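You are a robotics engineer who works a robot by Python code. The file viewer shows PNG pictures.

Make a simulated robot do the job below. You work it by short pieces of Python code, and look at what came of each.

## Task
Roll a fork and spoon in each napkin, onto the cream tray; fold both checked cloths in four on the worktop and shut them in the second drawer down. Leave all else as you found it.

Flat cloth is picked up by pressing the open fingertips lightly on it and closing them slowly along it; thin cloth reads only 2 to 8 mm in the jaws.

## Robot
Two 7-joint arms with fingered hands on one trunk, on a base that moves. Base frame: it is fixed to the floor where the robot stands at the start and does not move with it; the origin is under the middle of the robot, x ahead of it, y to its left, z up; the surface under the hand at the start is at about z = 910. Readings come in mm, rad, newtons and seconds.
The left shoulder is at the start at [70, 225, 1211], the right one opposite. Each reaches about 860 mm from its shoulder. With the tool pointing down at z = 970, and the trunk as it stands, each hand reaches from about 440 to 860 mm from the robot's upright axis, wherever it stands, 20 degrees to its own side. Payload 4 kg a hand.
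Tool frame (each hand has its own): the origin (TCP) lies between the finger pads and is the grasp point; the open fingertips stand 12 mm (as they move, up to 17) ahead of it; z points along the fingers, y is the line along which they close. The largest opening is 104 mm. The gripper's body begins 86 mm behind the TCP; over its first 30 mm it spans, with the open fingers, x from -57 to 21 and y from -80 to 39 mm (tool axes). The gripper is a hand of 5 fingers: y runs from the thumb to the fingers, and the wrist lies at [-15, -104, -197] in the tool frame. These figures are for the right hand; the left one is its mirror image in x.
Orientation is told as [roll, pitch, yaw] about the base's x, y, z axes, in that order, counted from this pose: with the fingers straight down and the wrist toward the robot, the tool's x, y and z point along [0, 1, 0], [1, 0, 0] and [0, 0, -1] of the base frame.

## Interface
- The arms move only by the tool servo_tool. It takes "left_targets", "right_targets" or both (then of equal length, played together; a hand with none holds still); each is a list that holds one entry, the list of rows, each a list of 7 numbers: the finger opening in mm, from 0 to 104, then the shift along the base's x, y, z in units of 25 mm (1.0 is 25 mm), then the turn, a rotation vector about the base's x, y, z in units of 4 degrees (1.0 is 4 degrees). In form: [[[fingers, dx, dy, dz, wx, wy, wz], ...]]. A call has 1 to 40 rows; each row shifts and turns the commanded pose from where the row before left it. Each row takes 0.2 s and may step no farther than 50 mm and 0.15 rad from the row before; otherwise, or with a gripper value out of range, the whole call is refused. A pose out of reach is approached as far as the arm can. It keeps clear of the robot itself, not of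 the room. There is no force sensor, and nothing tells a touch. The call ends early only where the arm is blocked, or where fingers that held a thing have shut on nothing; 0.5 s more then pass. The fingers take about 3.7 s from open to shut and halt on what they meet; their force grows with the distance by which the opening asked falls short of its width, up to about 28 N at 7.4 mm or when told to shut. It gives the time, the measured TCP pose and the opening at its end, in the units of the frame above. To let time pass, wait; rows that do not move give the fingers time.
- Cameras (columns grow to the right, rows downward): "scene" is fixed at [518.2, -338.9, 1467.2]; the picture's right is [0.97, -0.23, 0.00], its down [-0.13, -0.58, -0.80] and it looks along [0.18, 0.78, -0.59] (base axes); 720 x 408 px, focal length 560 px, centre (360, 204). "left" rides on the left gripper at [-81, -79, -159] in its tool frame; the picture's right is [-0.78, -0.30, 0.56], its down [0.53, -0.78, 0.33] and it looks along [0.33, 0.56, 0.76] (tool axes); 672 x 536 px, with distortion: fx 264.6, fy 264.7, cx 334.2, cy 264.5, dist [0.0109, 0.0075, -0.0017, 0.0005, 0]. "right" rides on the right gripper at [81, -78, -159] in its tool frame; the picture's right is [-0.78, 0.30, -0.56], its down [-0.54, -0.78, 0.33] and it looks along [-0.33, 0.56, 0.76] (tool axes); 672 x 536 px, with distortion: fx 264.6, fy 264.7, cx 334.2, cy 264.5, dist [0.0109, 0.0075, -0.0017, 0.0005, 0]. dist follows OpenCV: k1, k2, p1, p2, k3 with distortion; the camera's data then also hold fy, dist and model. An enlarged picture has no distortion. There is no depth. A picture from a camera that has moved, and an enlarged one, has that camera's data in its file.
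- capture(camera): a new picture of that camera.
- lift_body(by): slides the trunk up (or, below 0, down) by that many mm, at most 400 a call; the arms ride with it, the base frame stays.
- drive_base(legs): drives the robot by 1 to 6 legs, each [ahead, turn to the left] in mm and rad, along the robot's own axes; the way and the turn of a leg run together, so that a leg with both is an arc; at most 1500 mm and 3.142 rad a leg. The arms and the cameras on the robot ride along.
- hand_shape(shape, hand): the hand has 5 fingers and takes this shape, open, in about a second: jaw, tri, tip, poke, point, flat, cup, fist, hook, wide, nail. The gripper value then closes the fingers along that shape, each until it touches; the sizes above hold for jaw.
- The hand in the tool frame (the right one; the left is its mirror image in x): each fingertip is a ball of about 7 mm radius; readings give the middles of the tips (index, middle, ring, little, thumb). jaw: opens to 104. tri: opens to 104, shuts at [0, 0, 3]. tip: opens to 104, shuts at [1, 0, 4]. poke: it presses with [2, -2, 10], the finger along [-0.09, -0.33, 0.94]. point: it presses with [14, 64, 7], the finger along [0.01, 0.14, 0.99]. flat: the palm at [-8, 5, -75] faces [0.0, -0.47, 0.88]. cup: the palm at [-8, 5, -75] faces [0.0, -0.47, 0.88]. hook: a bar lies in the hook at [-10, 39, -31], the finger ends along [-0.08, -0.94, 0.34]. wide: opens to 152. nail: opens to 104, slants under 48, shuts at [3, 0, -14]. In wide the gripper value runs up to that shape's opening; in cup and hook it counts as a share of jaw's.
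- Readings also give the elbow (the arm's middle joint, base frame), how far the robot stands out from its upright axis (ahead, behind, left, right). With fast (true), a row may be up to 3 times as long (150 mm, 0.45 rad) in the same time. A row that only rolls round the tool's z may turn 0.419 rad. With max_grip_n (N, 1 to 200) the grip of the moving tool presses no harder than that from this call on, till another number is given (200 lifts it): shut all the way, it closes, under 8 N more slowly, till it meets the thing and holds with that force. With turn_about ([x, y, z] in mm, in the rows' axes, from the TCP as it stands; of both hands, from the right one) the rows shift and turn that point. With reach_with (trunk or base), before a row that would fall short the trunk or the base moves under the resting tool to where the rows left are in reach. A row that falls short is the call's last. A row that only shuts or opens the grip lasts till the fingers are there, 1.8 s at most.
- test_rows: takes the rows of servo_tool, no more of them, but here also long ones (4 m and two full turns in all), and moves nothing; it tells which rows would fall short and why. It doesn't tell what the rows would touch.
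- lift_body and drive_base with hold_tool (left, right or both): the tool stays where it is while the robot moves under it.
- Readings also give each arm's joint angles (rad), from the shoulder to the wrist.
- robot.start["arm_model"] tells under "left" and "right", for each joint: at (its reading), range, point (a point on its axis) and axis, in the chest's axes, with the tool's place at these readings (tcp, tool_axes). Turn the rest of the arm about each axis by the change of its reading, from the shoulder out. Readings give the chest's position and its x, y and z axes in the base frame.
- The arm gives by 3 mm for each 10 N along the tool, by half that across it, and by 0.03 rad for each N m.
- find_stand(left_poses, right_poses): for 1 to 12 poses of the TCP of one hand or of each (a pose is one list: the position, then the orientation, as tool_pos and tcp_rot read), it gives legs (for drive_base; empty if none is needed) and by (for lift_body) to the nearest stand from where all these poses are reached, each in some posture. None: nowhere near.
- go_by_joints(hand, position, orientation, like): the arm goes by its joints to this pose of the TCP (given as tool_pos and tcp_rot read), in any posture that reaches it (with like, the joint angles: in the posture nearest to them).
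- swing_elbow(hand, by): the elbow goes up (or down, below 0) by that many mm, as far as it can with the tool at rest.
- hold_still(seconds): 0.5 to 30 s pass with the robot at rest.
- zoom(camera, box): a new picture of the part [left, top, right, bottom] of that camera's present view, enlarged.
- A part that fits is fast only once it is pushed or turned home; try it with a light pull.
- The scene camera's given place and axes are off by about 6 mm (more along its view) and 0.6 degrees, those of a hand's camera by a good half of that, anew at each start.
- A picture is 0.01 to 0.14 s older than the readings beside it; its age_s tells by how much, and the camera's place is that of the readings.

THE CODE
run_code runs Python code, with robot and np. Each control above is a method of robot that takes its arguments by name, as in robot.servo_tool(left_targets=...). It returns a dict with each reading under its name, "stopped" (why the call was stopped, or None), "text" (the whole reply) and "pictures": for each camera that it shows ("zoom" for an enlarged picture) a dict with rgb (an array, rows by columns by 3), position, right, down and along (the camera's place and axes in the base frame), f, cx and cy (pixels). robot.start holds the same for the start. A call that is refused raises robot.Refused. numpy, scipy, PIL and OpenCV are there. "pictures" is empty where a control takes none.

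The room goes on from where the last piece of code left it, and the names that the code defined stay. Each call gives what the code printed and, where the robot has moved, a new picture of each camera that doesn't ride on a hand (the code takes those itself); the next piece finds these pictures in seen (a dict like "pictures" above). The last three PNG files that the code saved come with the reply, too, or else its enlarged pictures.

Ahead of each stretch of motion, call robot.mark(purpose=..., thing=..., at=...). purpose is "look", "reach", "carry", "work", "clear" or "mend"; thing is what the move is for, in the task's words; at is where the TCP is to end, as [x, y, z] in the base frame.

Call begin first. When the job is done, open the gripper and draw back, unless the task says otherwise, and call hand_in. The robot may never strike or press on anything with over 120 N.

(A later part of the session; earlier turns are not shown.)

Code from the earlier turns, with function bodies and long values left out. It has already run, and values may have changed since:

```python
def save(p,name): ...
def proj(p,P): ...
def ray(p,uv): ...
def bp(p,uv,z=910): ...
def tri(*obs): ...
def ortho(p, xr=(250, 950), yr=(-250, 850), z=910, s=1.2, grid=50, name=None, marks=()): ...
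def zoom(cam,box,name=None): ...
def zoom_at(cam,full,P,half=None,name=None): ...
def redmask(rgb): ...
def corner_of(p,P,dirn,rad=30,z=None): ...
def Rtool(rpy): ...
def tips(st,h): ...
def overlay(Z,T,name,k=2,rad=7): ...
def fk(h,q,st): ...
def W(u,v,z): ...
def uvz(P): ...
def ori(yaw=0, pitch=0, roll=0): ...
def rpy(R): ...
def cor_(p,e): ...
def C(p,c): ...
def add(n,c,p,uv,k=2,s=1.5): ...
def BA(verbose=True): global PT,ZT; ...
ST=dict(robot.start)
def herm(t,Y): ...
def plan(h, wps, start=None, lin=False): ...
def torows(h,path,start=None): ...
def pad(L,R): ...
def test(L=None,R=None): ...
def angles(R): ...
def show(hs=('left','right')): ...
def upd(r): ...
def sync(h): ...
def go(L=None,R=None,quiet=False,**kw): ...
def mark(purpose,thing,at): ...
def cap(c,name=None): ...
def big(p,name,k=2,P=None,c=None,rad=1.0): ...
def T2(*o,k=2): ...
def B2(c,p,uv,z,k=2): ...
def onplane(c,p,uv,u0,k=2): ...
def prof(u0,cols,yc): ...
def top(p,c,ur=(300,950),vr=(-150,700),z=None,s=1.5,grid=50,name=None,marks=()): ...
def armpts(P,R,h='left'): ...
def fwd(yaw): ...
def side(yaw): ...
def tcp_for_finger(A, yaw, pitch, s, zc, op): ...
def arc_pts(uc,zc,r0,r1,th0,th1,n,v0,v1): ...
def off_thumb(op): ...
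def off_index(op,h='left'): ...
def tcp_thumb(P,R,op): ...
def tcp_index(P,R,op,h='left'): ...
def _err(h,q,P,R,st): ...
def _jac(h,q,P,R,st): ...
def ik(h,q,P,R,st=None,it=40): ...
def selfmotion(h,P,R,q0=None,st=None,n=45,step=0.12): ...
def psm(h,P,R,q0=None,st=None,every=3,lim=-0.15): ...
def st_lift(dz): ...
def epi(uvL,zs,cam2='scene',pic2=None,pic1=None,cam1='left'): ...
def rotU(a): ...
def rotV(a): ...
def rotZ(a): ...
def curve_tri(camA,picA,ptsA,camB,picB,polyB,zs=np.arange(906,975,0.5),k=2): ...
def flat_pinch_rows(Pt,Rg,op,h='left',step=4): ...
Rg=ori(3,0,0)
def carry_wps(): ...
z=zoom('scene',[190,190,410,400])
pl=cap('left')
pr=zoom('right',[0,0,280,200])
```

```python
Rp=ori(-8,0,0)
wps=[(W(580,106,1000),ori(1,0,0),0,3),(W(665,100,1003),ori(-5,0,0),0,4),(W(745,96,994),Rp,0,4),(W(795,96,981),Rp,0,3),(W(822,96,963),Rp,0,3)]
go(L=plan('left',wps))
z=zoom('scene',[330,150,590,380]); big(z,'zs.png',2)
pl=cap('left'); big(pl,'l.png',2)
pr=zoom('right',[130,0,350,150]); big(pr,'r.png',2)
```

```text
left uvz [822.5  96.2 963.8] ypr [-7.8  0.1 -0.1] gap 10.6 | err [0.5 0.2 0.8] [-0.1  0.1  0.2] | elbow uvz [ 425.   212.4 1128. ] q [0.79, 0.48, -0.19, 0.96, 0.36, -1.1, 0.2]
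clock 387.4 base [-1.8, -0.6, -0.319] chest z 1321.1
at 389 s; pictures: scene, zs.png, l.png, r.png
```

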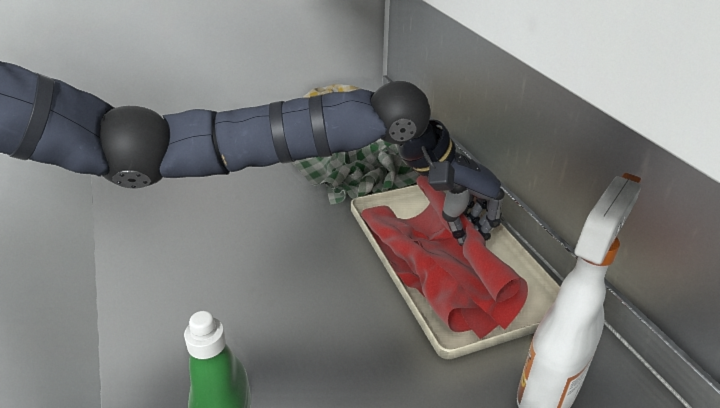

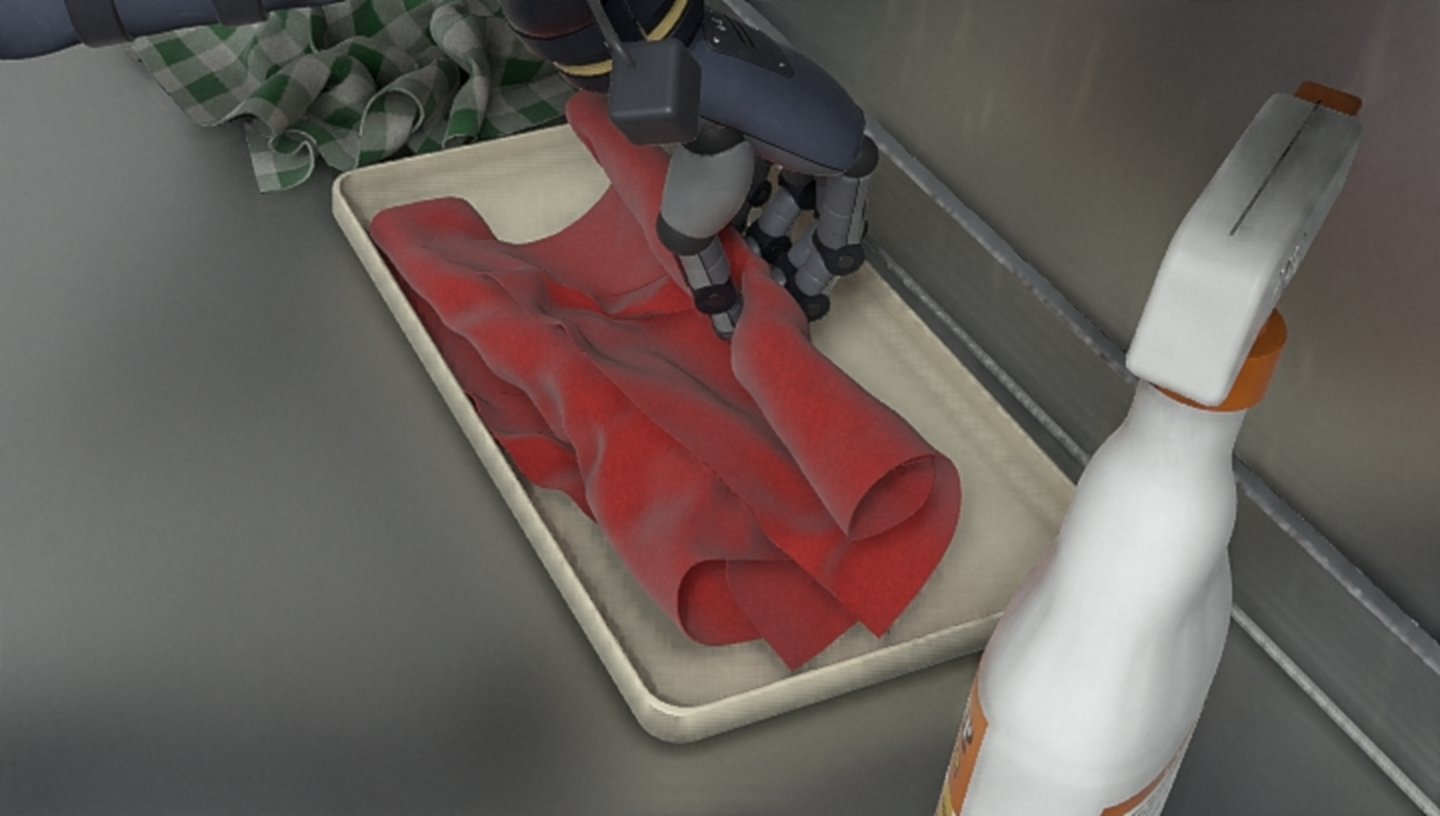

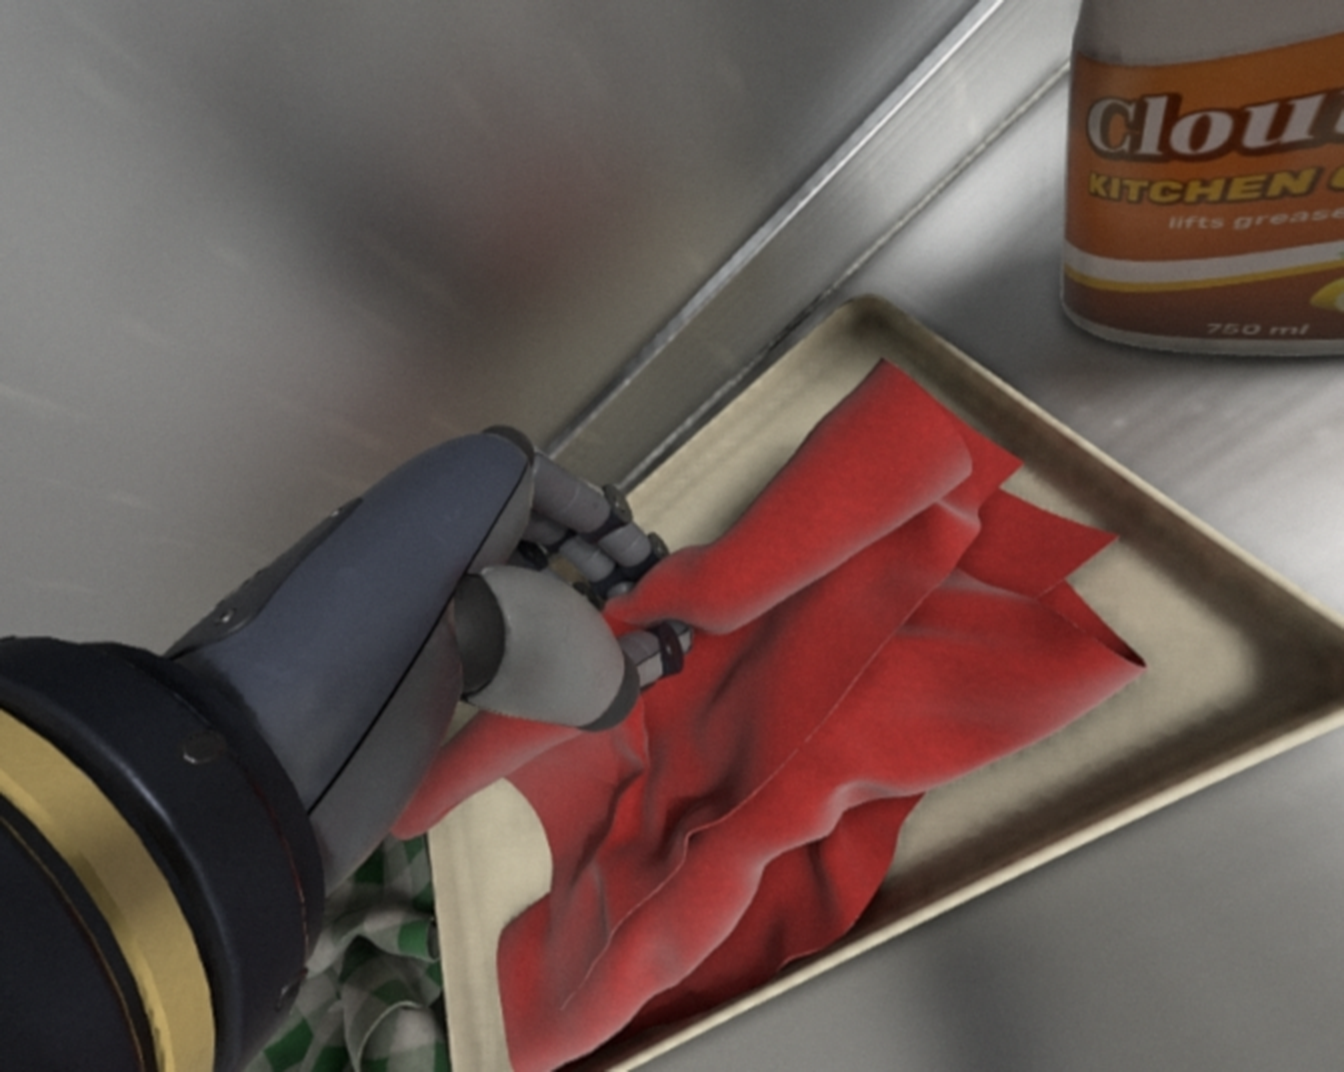

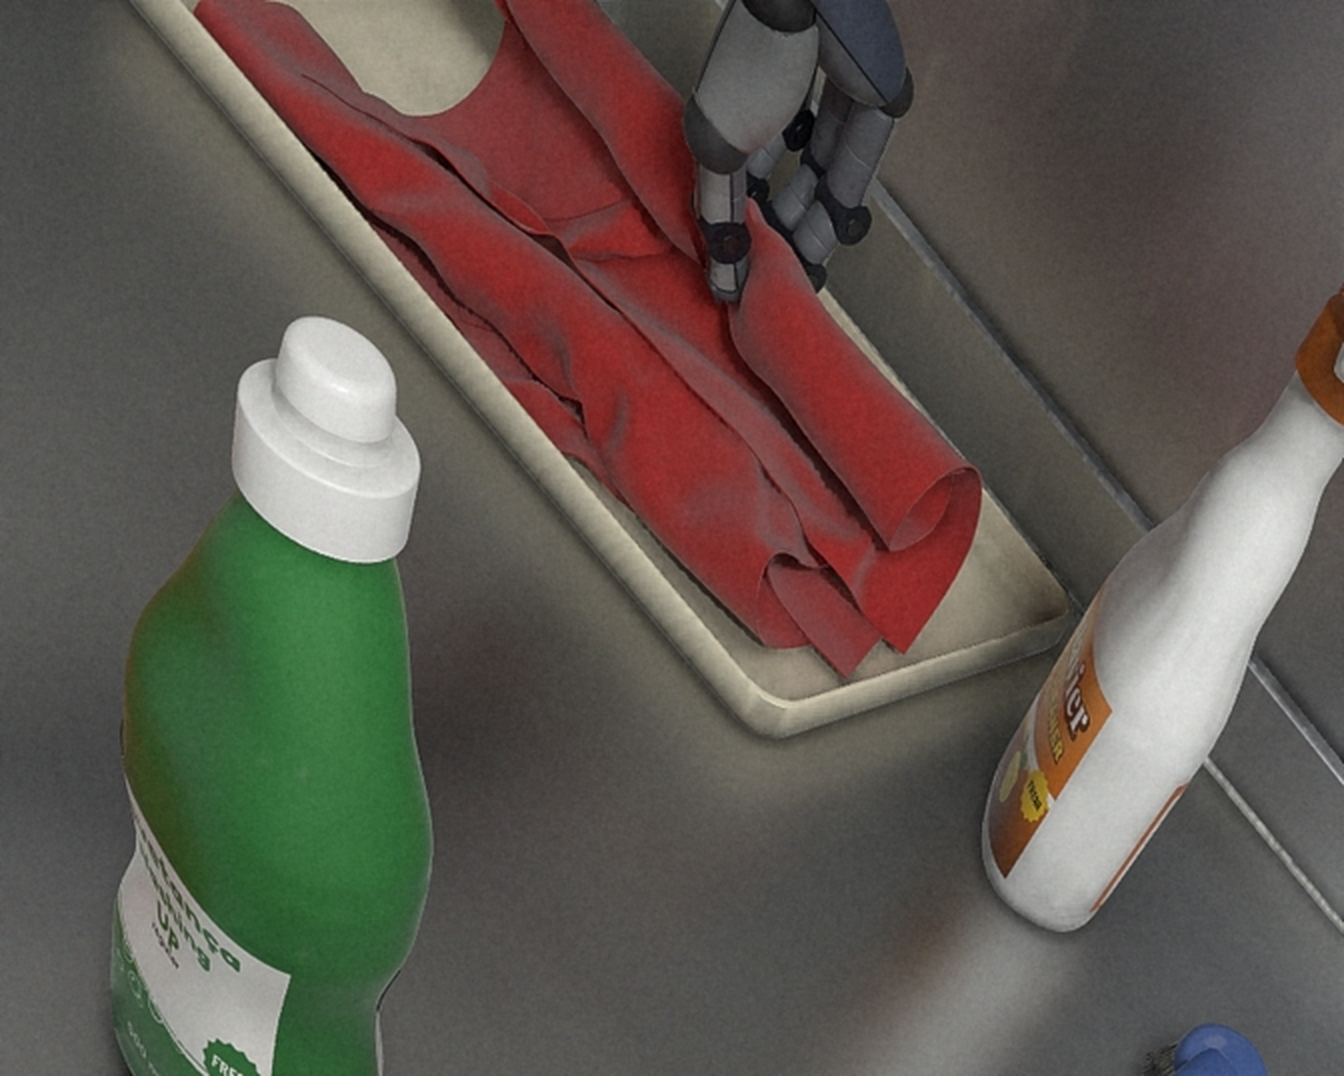

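```python
go(L=plan('left',[(W(845,96,970),Rp,0,2),(W(864,96,980),Rp,0,2)]))
z=zoom('scene',[330,150,590,380]); big(z,'zs.png',2)
pl=cap('left'); big(pl,'l.png',2)
top(pl,'left',(700,930),(-60,300),z=922,s=3,grid=50,name='tl.png')
```

```text
left uvz [864.2  95.9 980.9] ypr [-7.9  0.1 -0.1] gap 10.6 | err [ 0.2 -0.1  0.9] [-0.1  0.1  0.1] | elbow uvz [ 457.4  182.1 1178. ] q [1.01, 0.44, -0.22, 0.62, 0.36, -0.99, 0.09]
clock 393.1 base [-1.8, -0.6, -0.319] chest z 1321.1
at 394 s; pictures: scene, zs.png, l.png, tl.png
```

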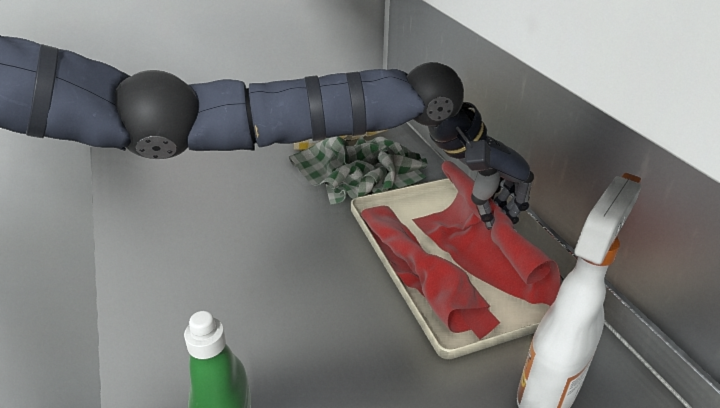

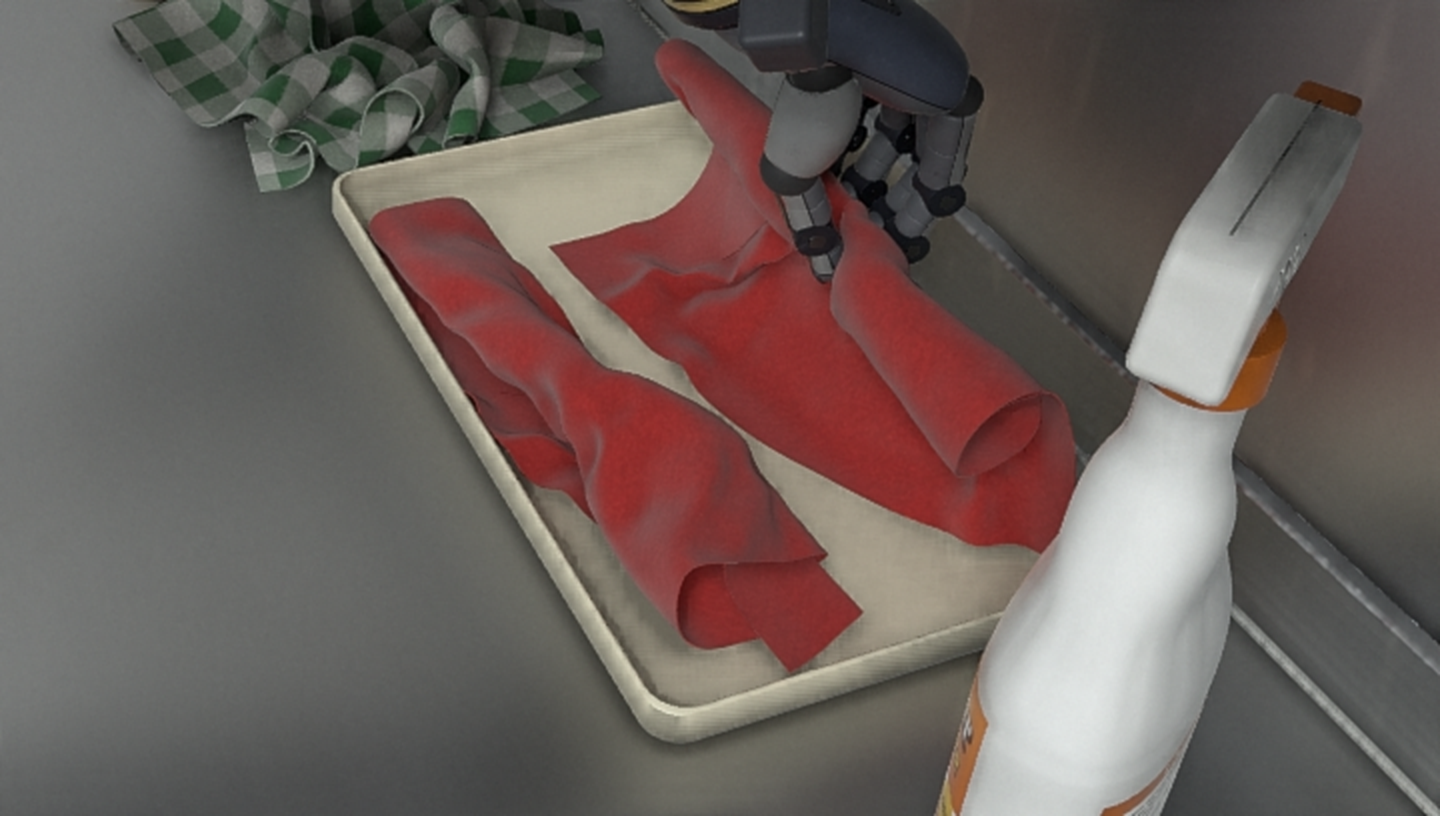

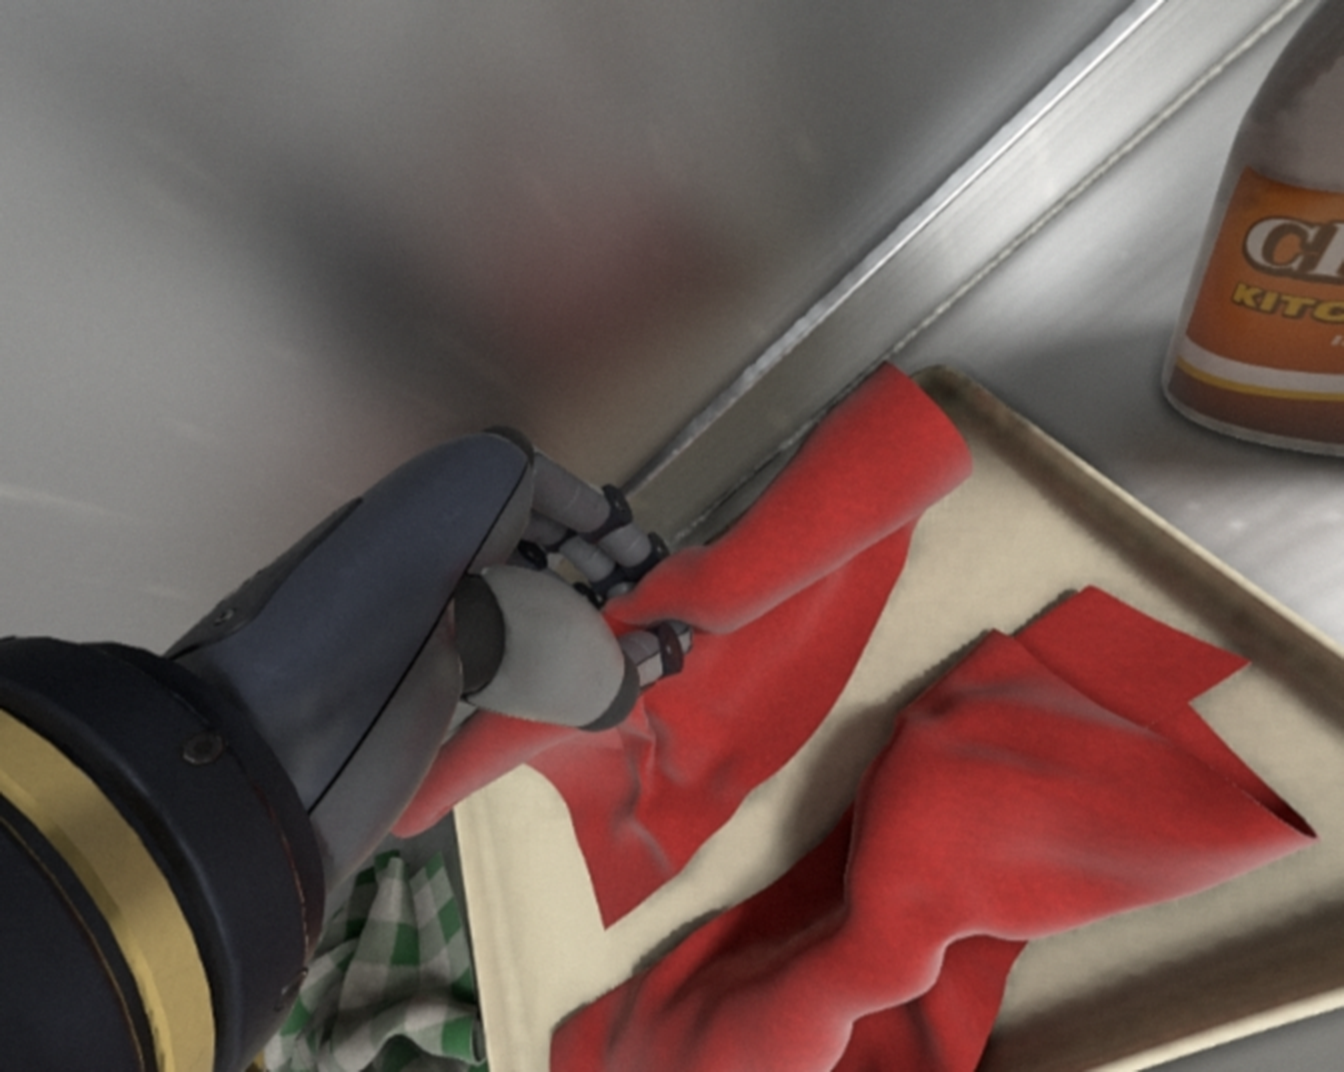

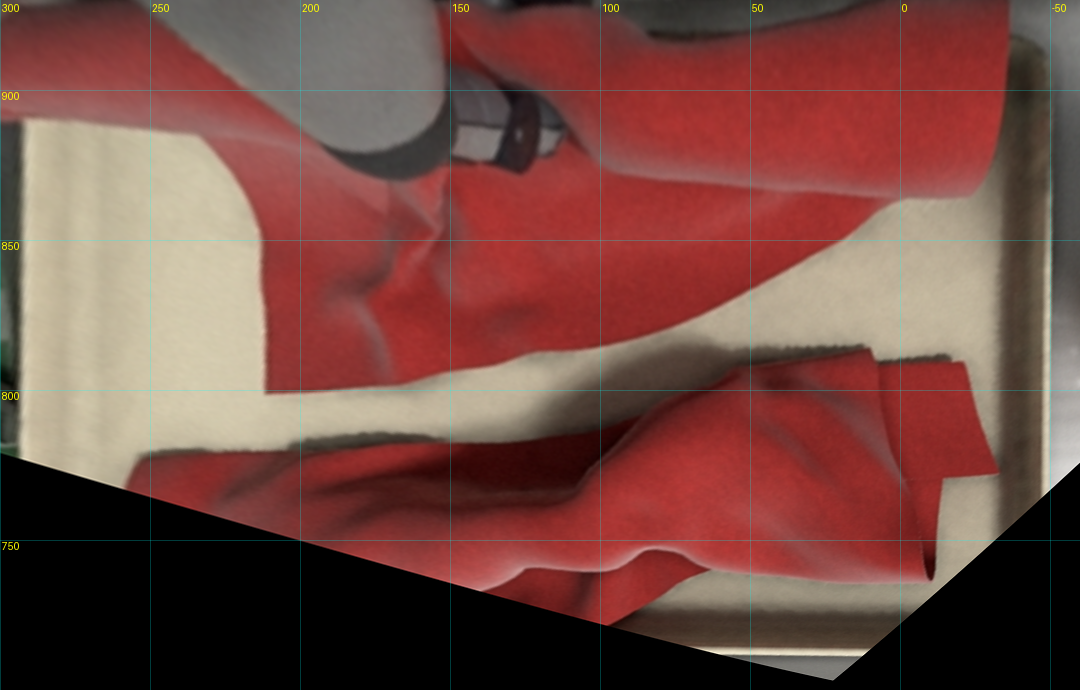

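```python
Rq=ori(-3,0,0)
go(L=plan('left',[(W(859,96,964),ori(-7,0,0),0,2),(W(850,96,946),ori(-4.5,0,0),0,2),(W(844,96,932),Rq,0,3)]))
print(np.round([uvz(t) for t in tips(ST,'left')],1))
z=zoom('scene',[330,150,590,380]); big(z,'zs.png',2)
pl=cap('left'); big(pl,'l.png',2)
top(pl,'left',(700,930),(-60,300),z=925,s=3,grid=50,name='tl.png')
```

```text
left uvz [844.6  96.6 932.7] ypr [-2.8 -0.1 -0.1] gap 10.6 | err [0.6 0.6 0.7] [-0.1 -0.1  0.2] | elbow uvz [ 437.8  186.6 1144. ] q [0.88, 0.42, -0.22, 0.7, 0.28, -0.95, 0.25]
clock 398.7 base [-1.8, -0.6, -0.319] chest z 1321.1
[[856.5  90.4 928.8]
 [855.9 107.  930. ]
 [854.5 124.8 931.6]
 [856.1 137.9 944.6]
 [838.9  96.  931.7]]
at 399 s; pictures: scene, zs.png, l.png, tl.png
```

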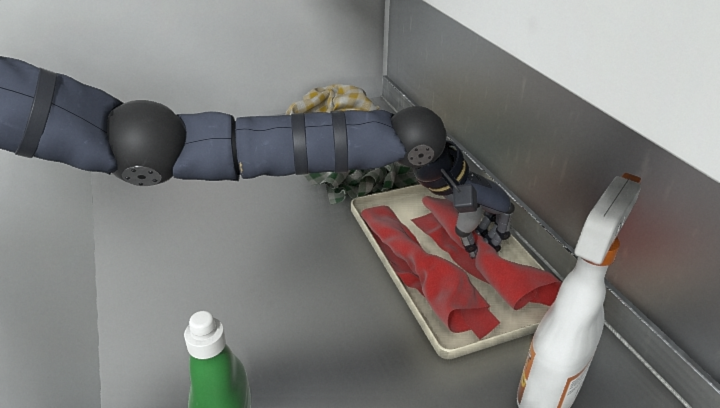

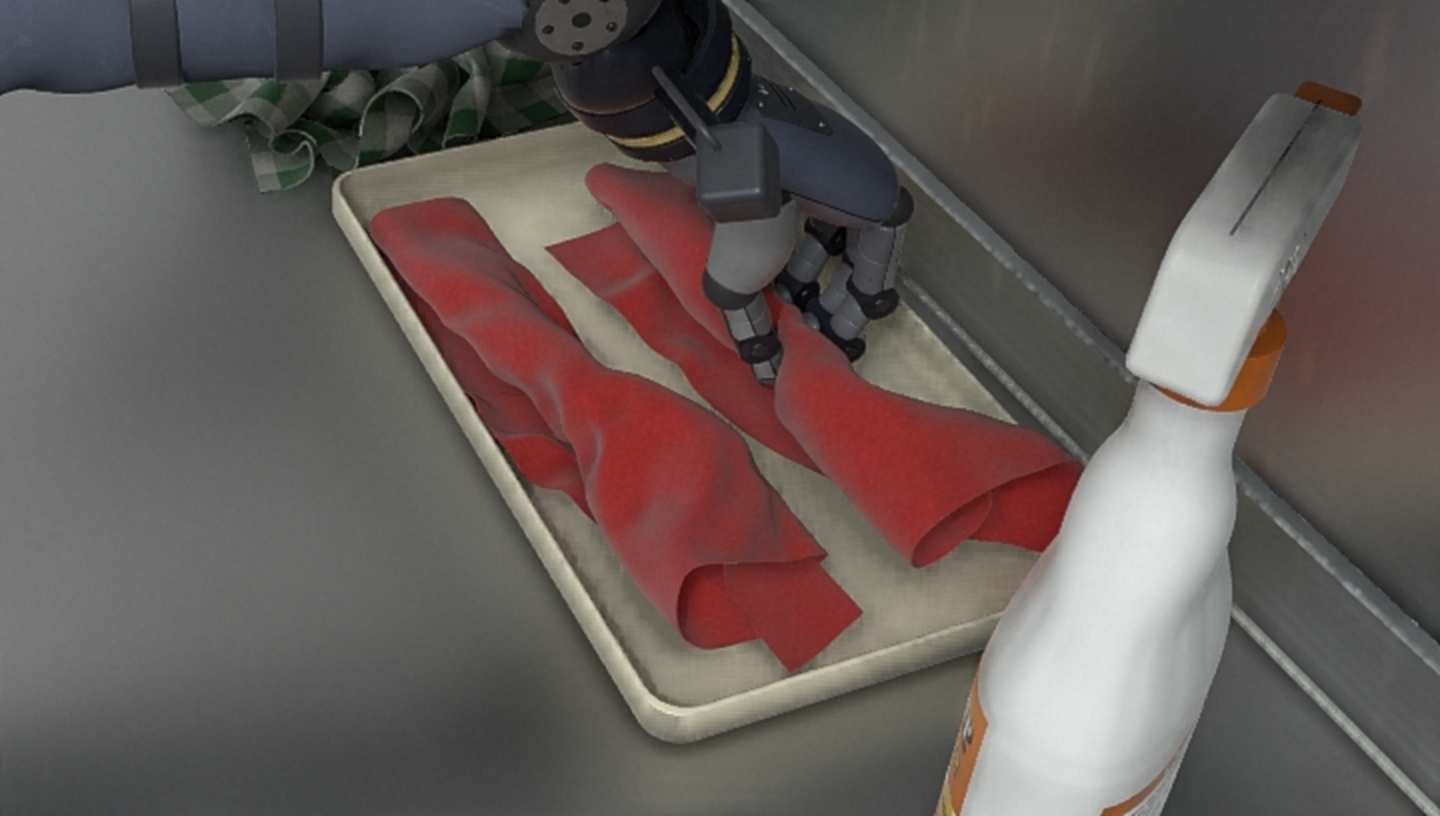

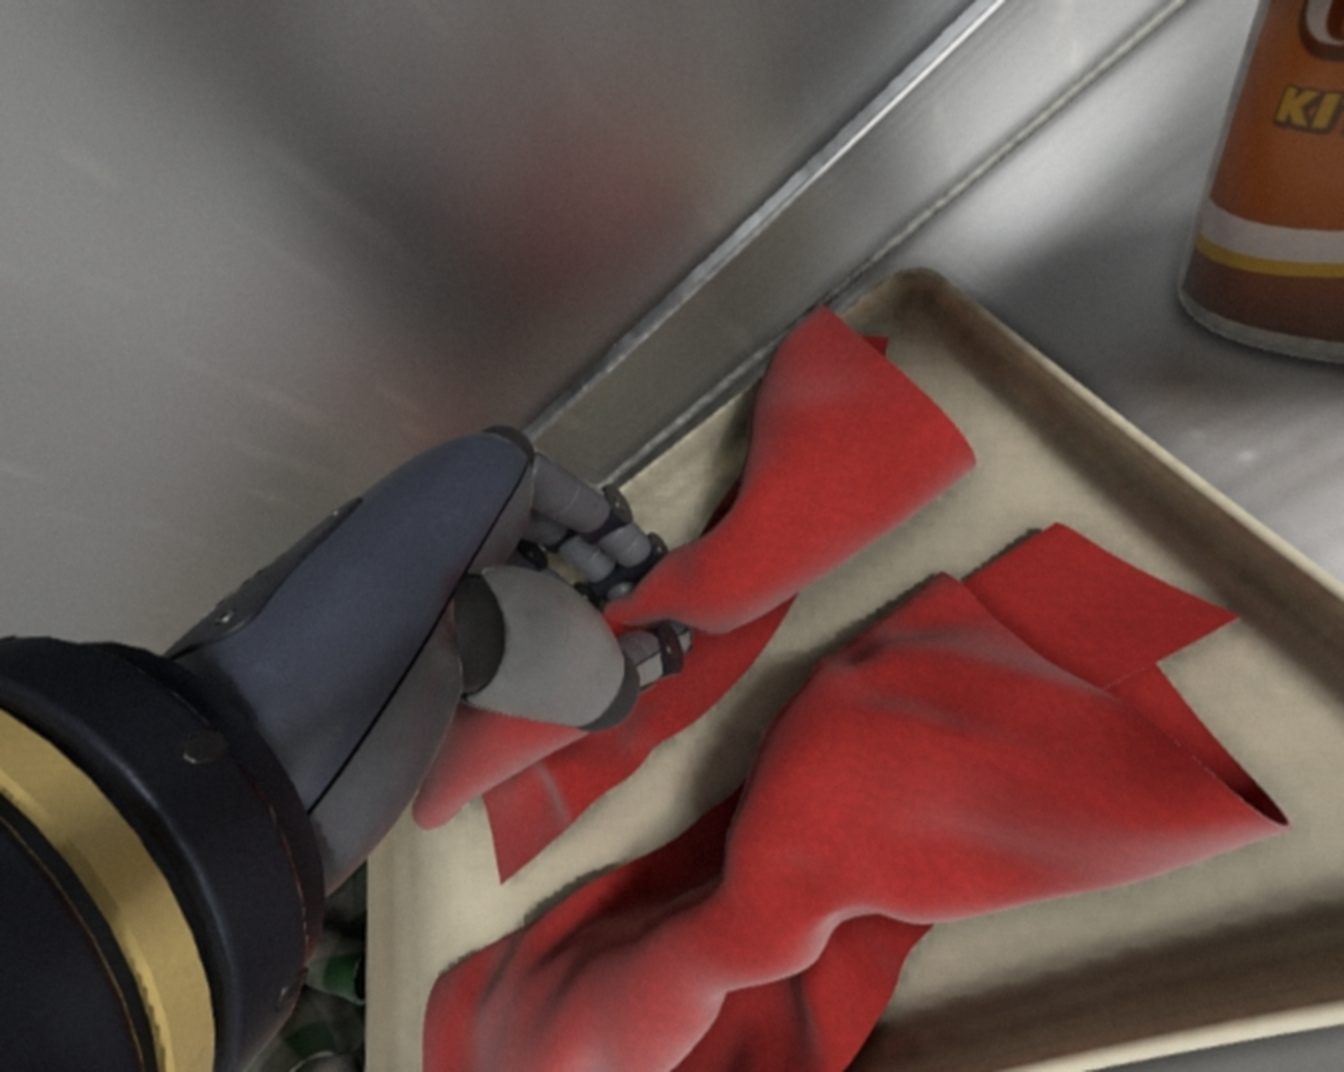

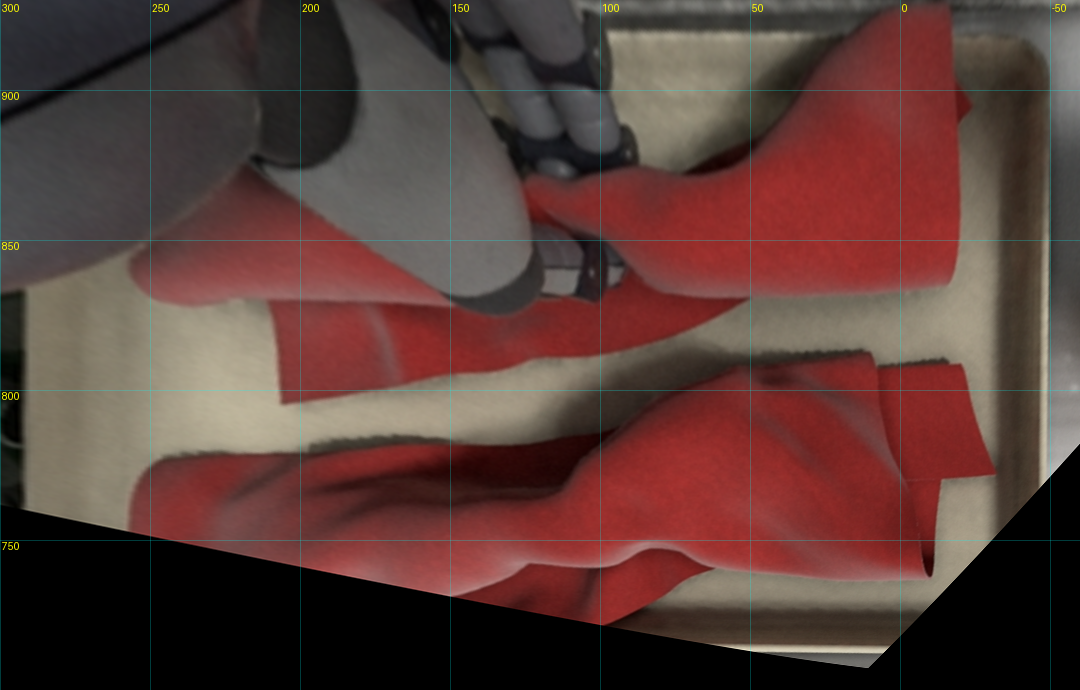

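```python
Rq=ori(3,0,0)
go(L=plan('left',[(W(842,96,938),ori(-1,0,0),0,1),(W(838,96,937),Rq,0,2),(W(838,96,931),Rq,0,2)]),quiet=True)
mark('clear','second rolled napkin',W(800,130,1030))
go(L=plan('left',[(W(838,96,931),Rq,18,2),(W(838,96,931),Rq,28,2),(W(838,96,931.5),Rq,38,2),(W(838,96,934),Rq,42,1),(W(838,96,962),Rq,46,2),(W(825,105,1000),Rq,50,2)]))
z=zoom('scene',[330,150,590,380]); big(z,'zs.png',2)
pl=cap('left'); big(pl,'l.png',2)
top(pl,'left',(700,930),(-60,300),z=927,s=3,grid=50,name='tl.png')
```

```text
left uvz [ 825.1  105.2 1000.7] ypr [ 3.  -0.2 -0.1] gap 48.8 | err [0.1 0.2 0.7] [-0.1 -0.2 -0. ] | elbow uvz [ 430.9  211.7 1136. ] q [0.83, 0.49, -0.21, 1.03, 0.24, -1.23, 0.42]
clock 407.8 base [-1.8, -0.6, -0.319] chest z 1321.1
at 408 s; pictures: scene, zs.png, l.png, tl.png
```

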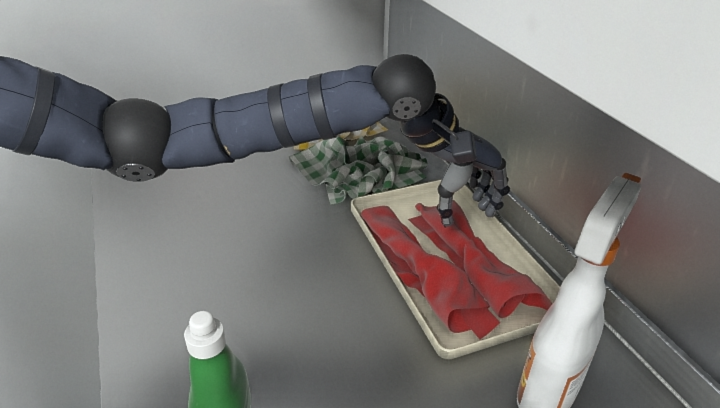

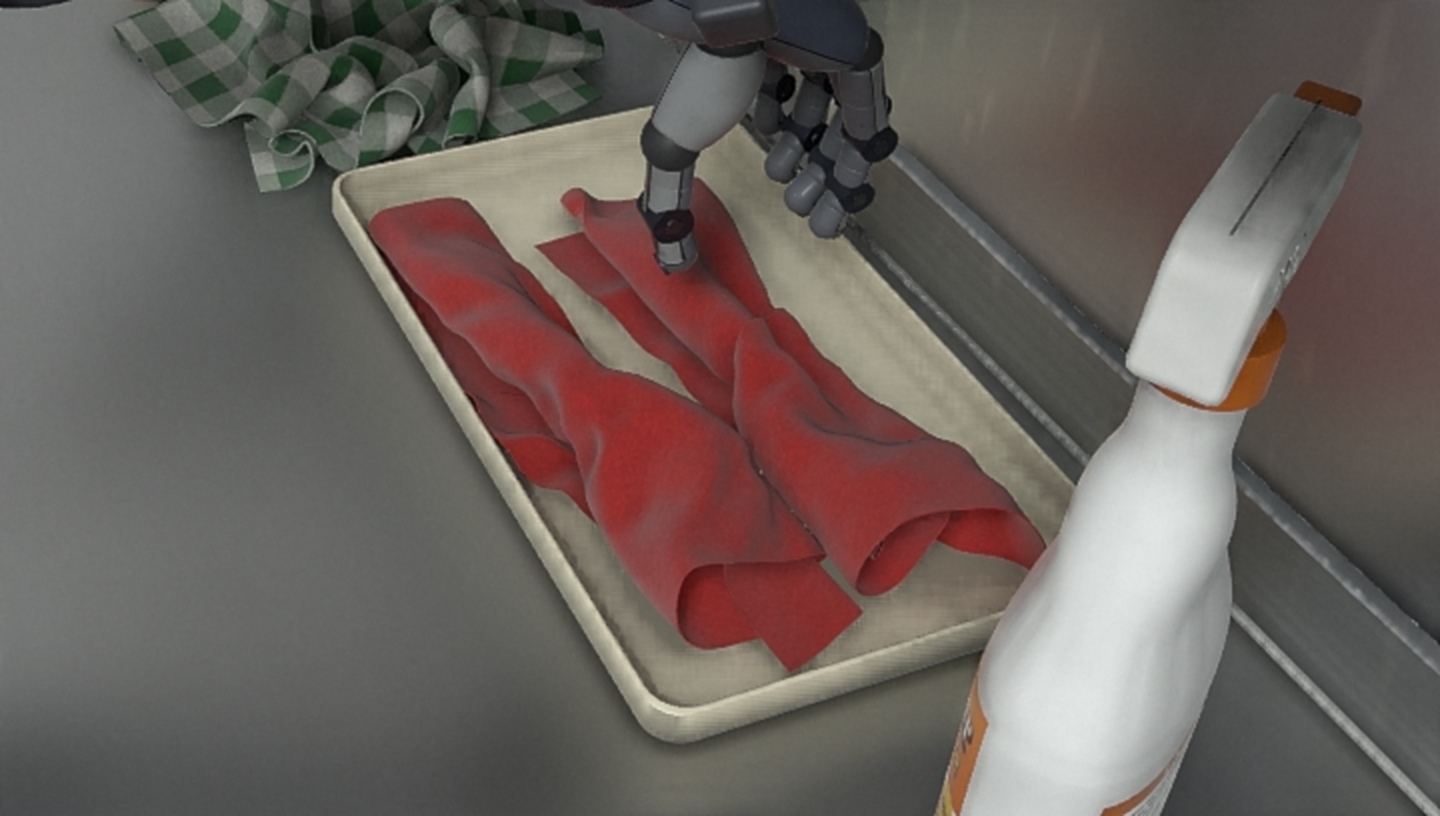

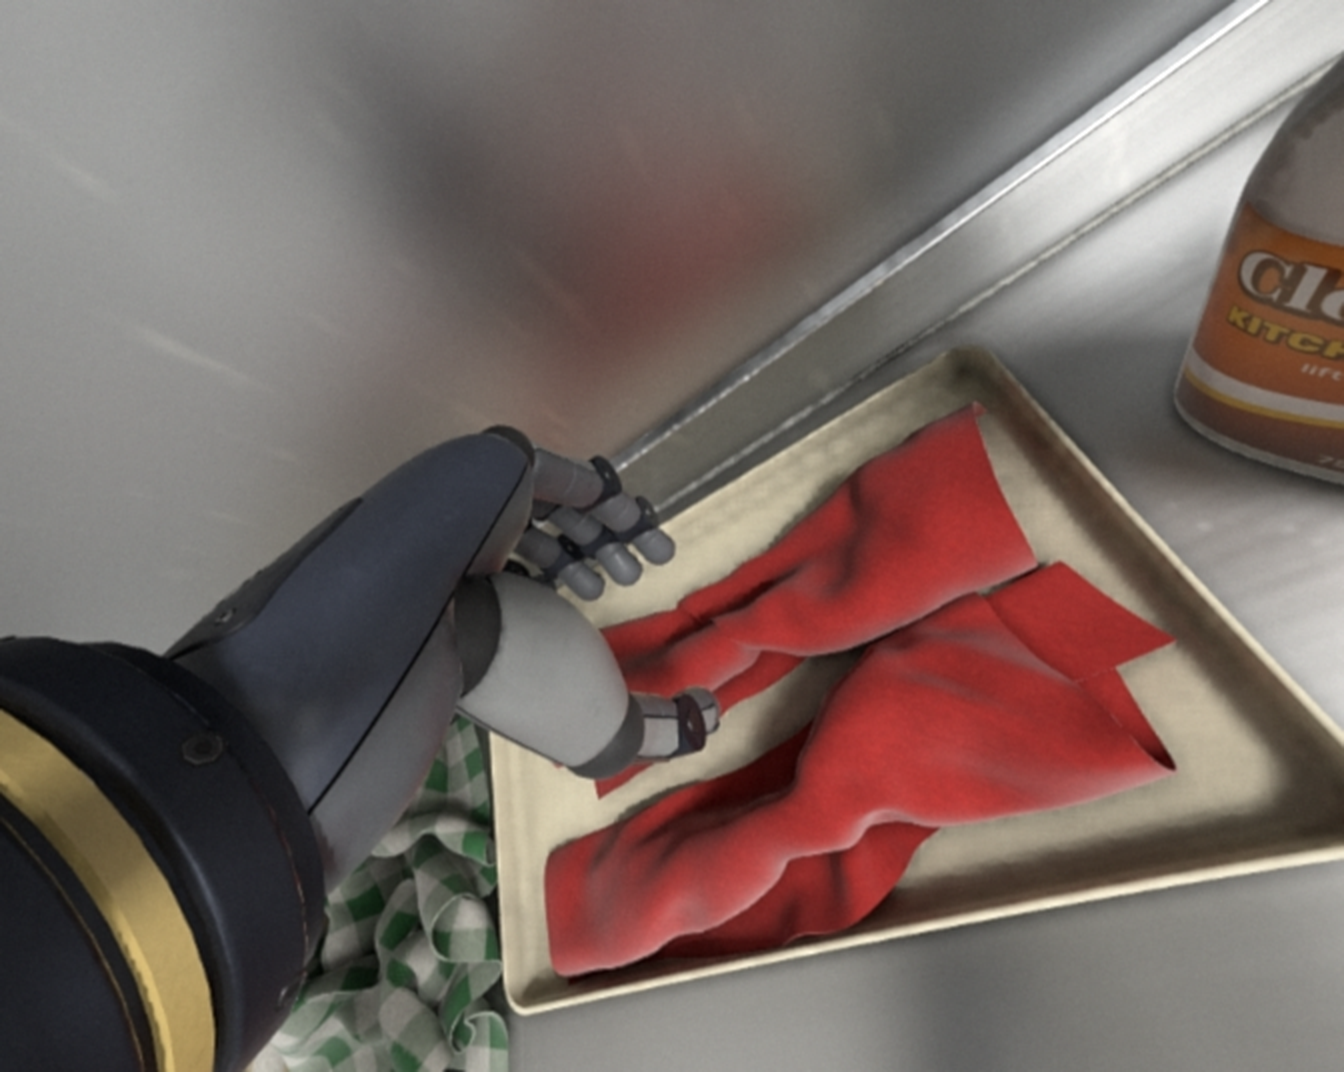

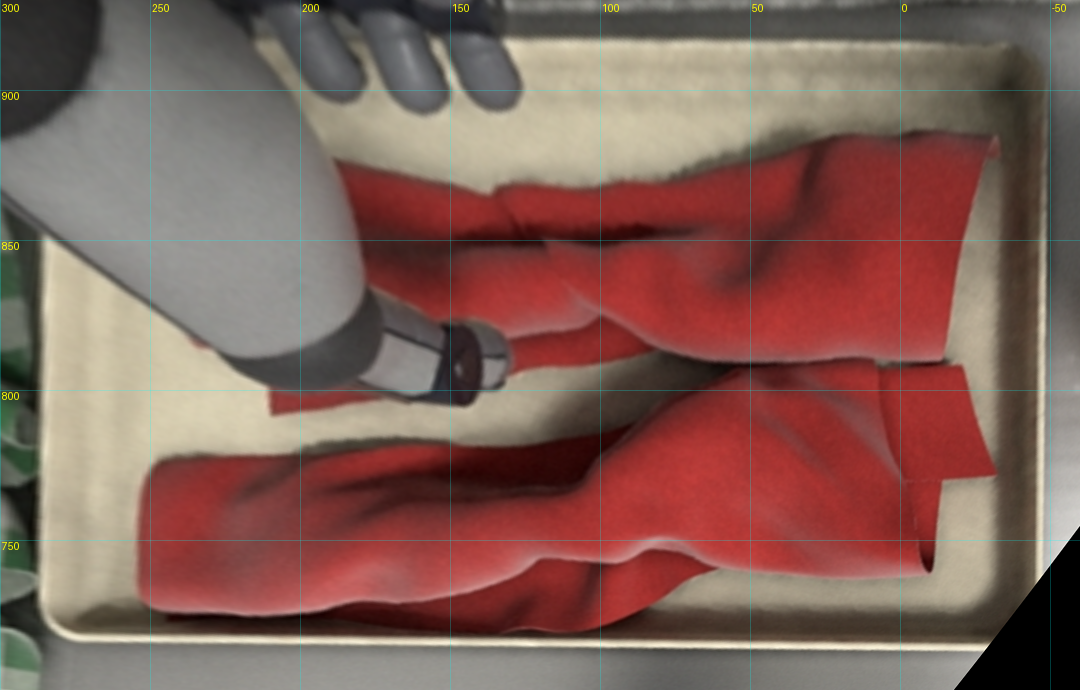

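```python
zc=zoom('scene',[270,100,440,215]); big(zc,'zs.png',2)
zl=zoom('left',[110,340,290,536]); big(zl,'zl.png',2)
print(robot.start.keys())
print({k:v for k,v in ST.items() if k not in ('pictures','text')} if isinstance(ST,dict) else type(ST))
```

```text
dict_keys(['stopped', 'text', 'clock', 'left_tool_pos', 'left_tcp_rot', 'left_finger_gap', 'left_shape', 'left_fingertips', 'left_joint angles', 'left_elbow', 'right_tool_pos', 'right_tcp_rot', 'right_finger_gap', 'right_shape', 'right_fingertips', 'right_joint angles', 'right_elbow', 'trunk travel left (down, up)', 'robot x, y, heading', 'stands out', 'chest position', 'chest axes', 'pictures', 'arm_model'])
{'stopped': None, 'clock': 407.8, 'left_tool_pos': [805.4, 207.8, 1000.7], 'left_tcp_rot': [-0.002, -0.003, 0.178], 'left_finger_gap': 48.8, 'left_shape': 'jaw', 'left_fingertips': [[-5.3, 32.1, 3.9], [10.6, 32.3, 4.1], [28.0, 31.8, -0.1], [42.4, 33.8, -12.1], [-0.5, -32.4, 2.6]], 'left_joint angles': [0.826, 0.487, -0.208, 1.033, 0.243, -1.229, 0.419], 'left_elbow': [401.0, 264.0, 1136.0], 'right_tool_pos': [357.7, -338.8, 1220.1], 'right_tcp_rot': [-0.002, 0.002, 0.417], 'right_finger_gap': 103.7, 'right_shape': 'jaw', 'right_fingertips': [[6.6, 58.2, 2.2], [-11.1, 58.4, 3.9], [-27.9, 59.1, -0.5], [-42.5, 57.5, -19.0], [-0.3, -58.9, 1.8]], 'right_joint angles': [1.431, 1.206, -1.061, 2.19, -1.555, 1.285, -2.876], 'right_elbow': [31.0, -564.0, 1312.0], 'trunk travel left (down, up)': [-816.0, 124.0], 'robot x, y, heading': [-1.8, -0.6, -0.319], 'stands out': [760.0, 270.0, 520.0, 600.0], 'chest position': [0.1, 0.0, 1321.1], 'chest axes': [[0.9507, -0.3102, 0.0], [0.3102, 0.9507, -0.0001], [0.0001, 0.0001, 1.0]], 'arm_model': {'left': {'at': [0.47072, 1.17199, 0.07906, 2.2801, 1.20026, -1.74236, 0.62779], 'range':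 [[-1.15192, 2.96706], [-0.40143, 2.56563], [-2.56563, 2.56563], [0.03491, 2.51327], [-2.86234, 2.86234], [-2.00713, 2.00713], [-3.00197, 3.00197]], 'point': [[69.8, 154.8, 0.1], [69.8, 224.8, 0.1], [87.2, 316.0, -34.1], [145.0, 529.5, -103.7], [211.9, 486.7, -40.9], [324.5, 365.1, 89.3], [357.6, 365.0, 45.4]], 'axis': [[0.0, -1.0, -0.0002], [0.8912, -0.0001, 0.4536], [-0.1761, -0.9216, 0.3459], [0.4871, -0.387, -0.7829], [-0.5343, 0.577, -0.6177], [-0.4675, -0.8106, -0.3528], [-0.6027, 0.0003, 0.798]], 'slides': [False, False, False, False, False, False, False], 'tcp': [429.2, 349.9, -107.8], 'tool_axes': [[-0.0015, 1.0, -0.0015], [1.0, 0.0015, 0.0011], [0.0011, -0.0015, -1.0]]}, 'right': {'at': [1.67185, 0.32236, -1.39539, 1.88112, -2.06856, 1.70938, -1.66522], 'range': [[-1.15192, 2.96706], [-0.40143, 2.56563], [-2.56563, 2.56563], [0.03491, 2.51327], [-2.86234, 2.86234], [-2.00713, 2.00713], [-3.00197, 3.00197]], 'point': [[69.8, -155.2, 0.1], [69.8, -225.2, 0.0], [163.2, -256.6, 9.5], [387.1, -311.1, 35.7], [405.9, -213.6, 55.3], [403.9, -5.7, 90.4], [437.1, -5.7, 46.5]], 'axis': [[0.0, -1.0, -0.0002], [0.101, 0.0002, -0.9949], [0.9436, -0.3168, 0.0957], [-0.1545, -0.1657, 0.974], [-0.0093, 0.986, 0.1663], [-0.7944, 0.0937, -0.6002], [0.6028, 0.0001, -0.7979]], 'slides': [False, False, False, False, False, False, False], 'tcp': [508.6, 9.3, -106.7], 'tool_axes': [[-0.0006, 1.0, -0.0003], [1.0, 0.0006, 0.0013], [0.0013, -0.0003, -1.0]]}}, "right joints allow a turn about the tool's z of": [6.109, 0.0], "left joints allow a turn about the tool's z of": [1.047, -1.047], 'stopped in row 5 (left hand)': 'the held thing left the tool; the commanded pose is now the measured one', 'stopped in row 6 (left hand)': 'the held thing left the tool; the commanded pose is now the measured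 one', 'stopped in row 7 (left hand)': 'the held thing left the tool; the commanded pose is now the measured one', 'stopped in row 25 (left hand)': 'the arm was blocked; the commanded pose is now the measured one'}
at 408 s; pictures: zs.png, zl.png
```

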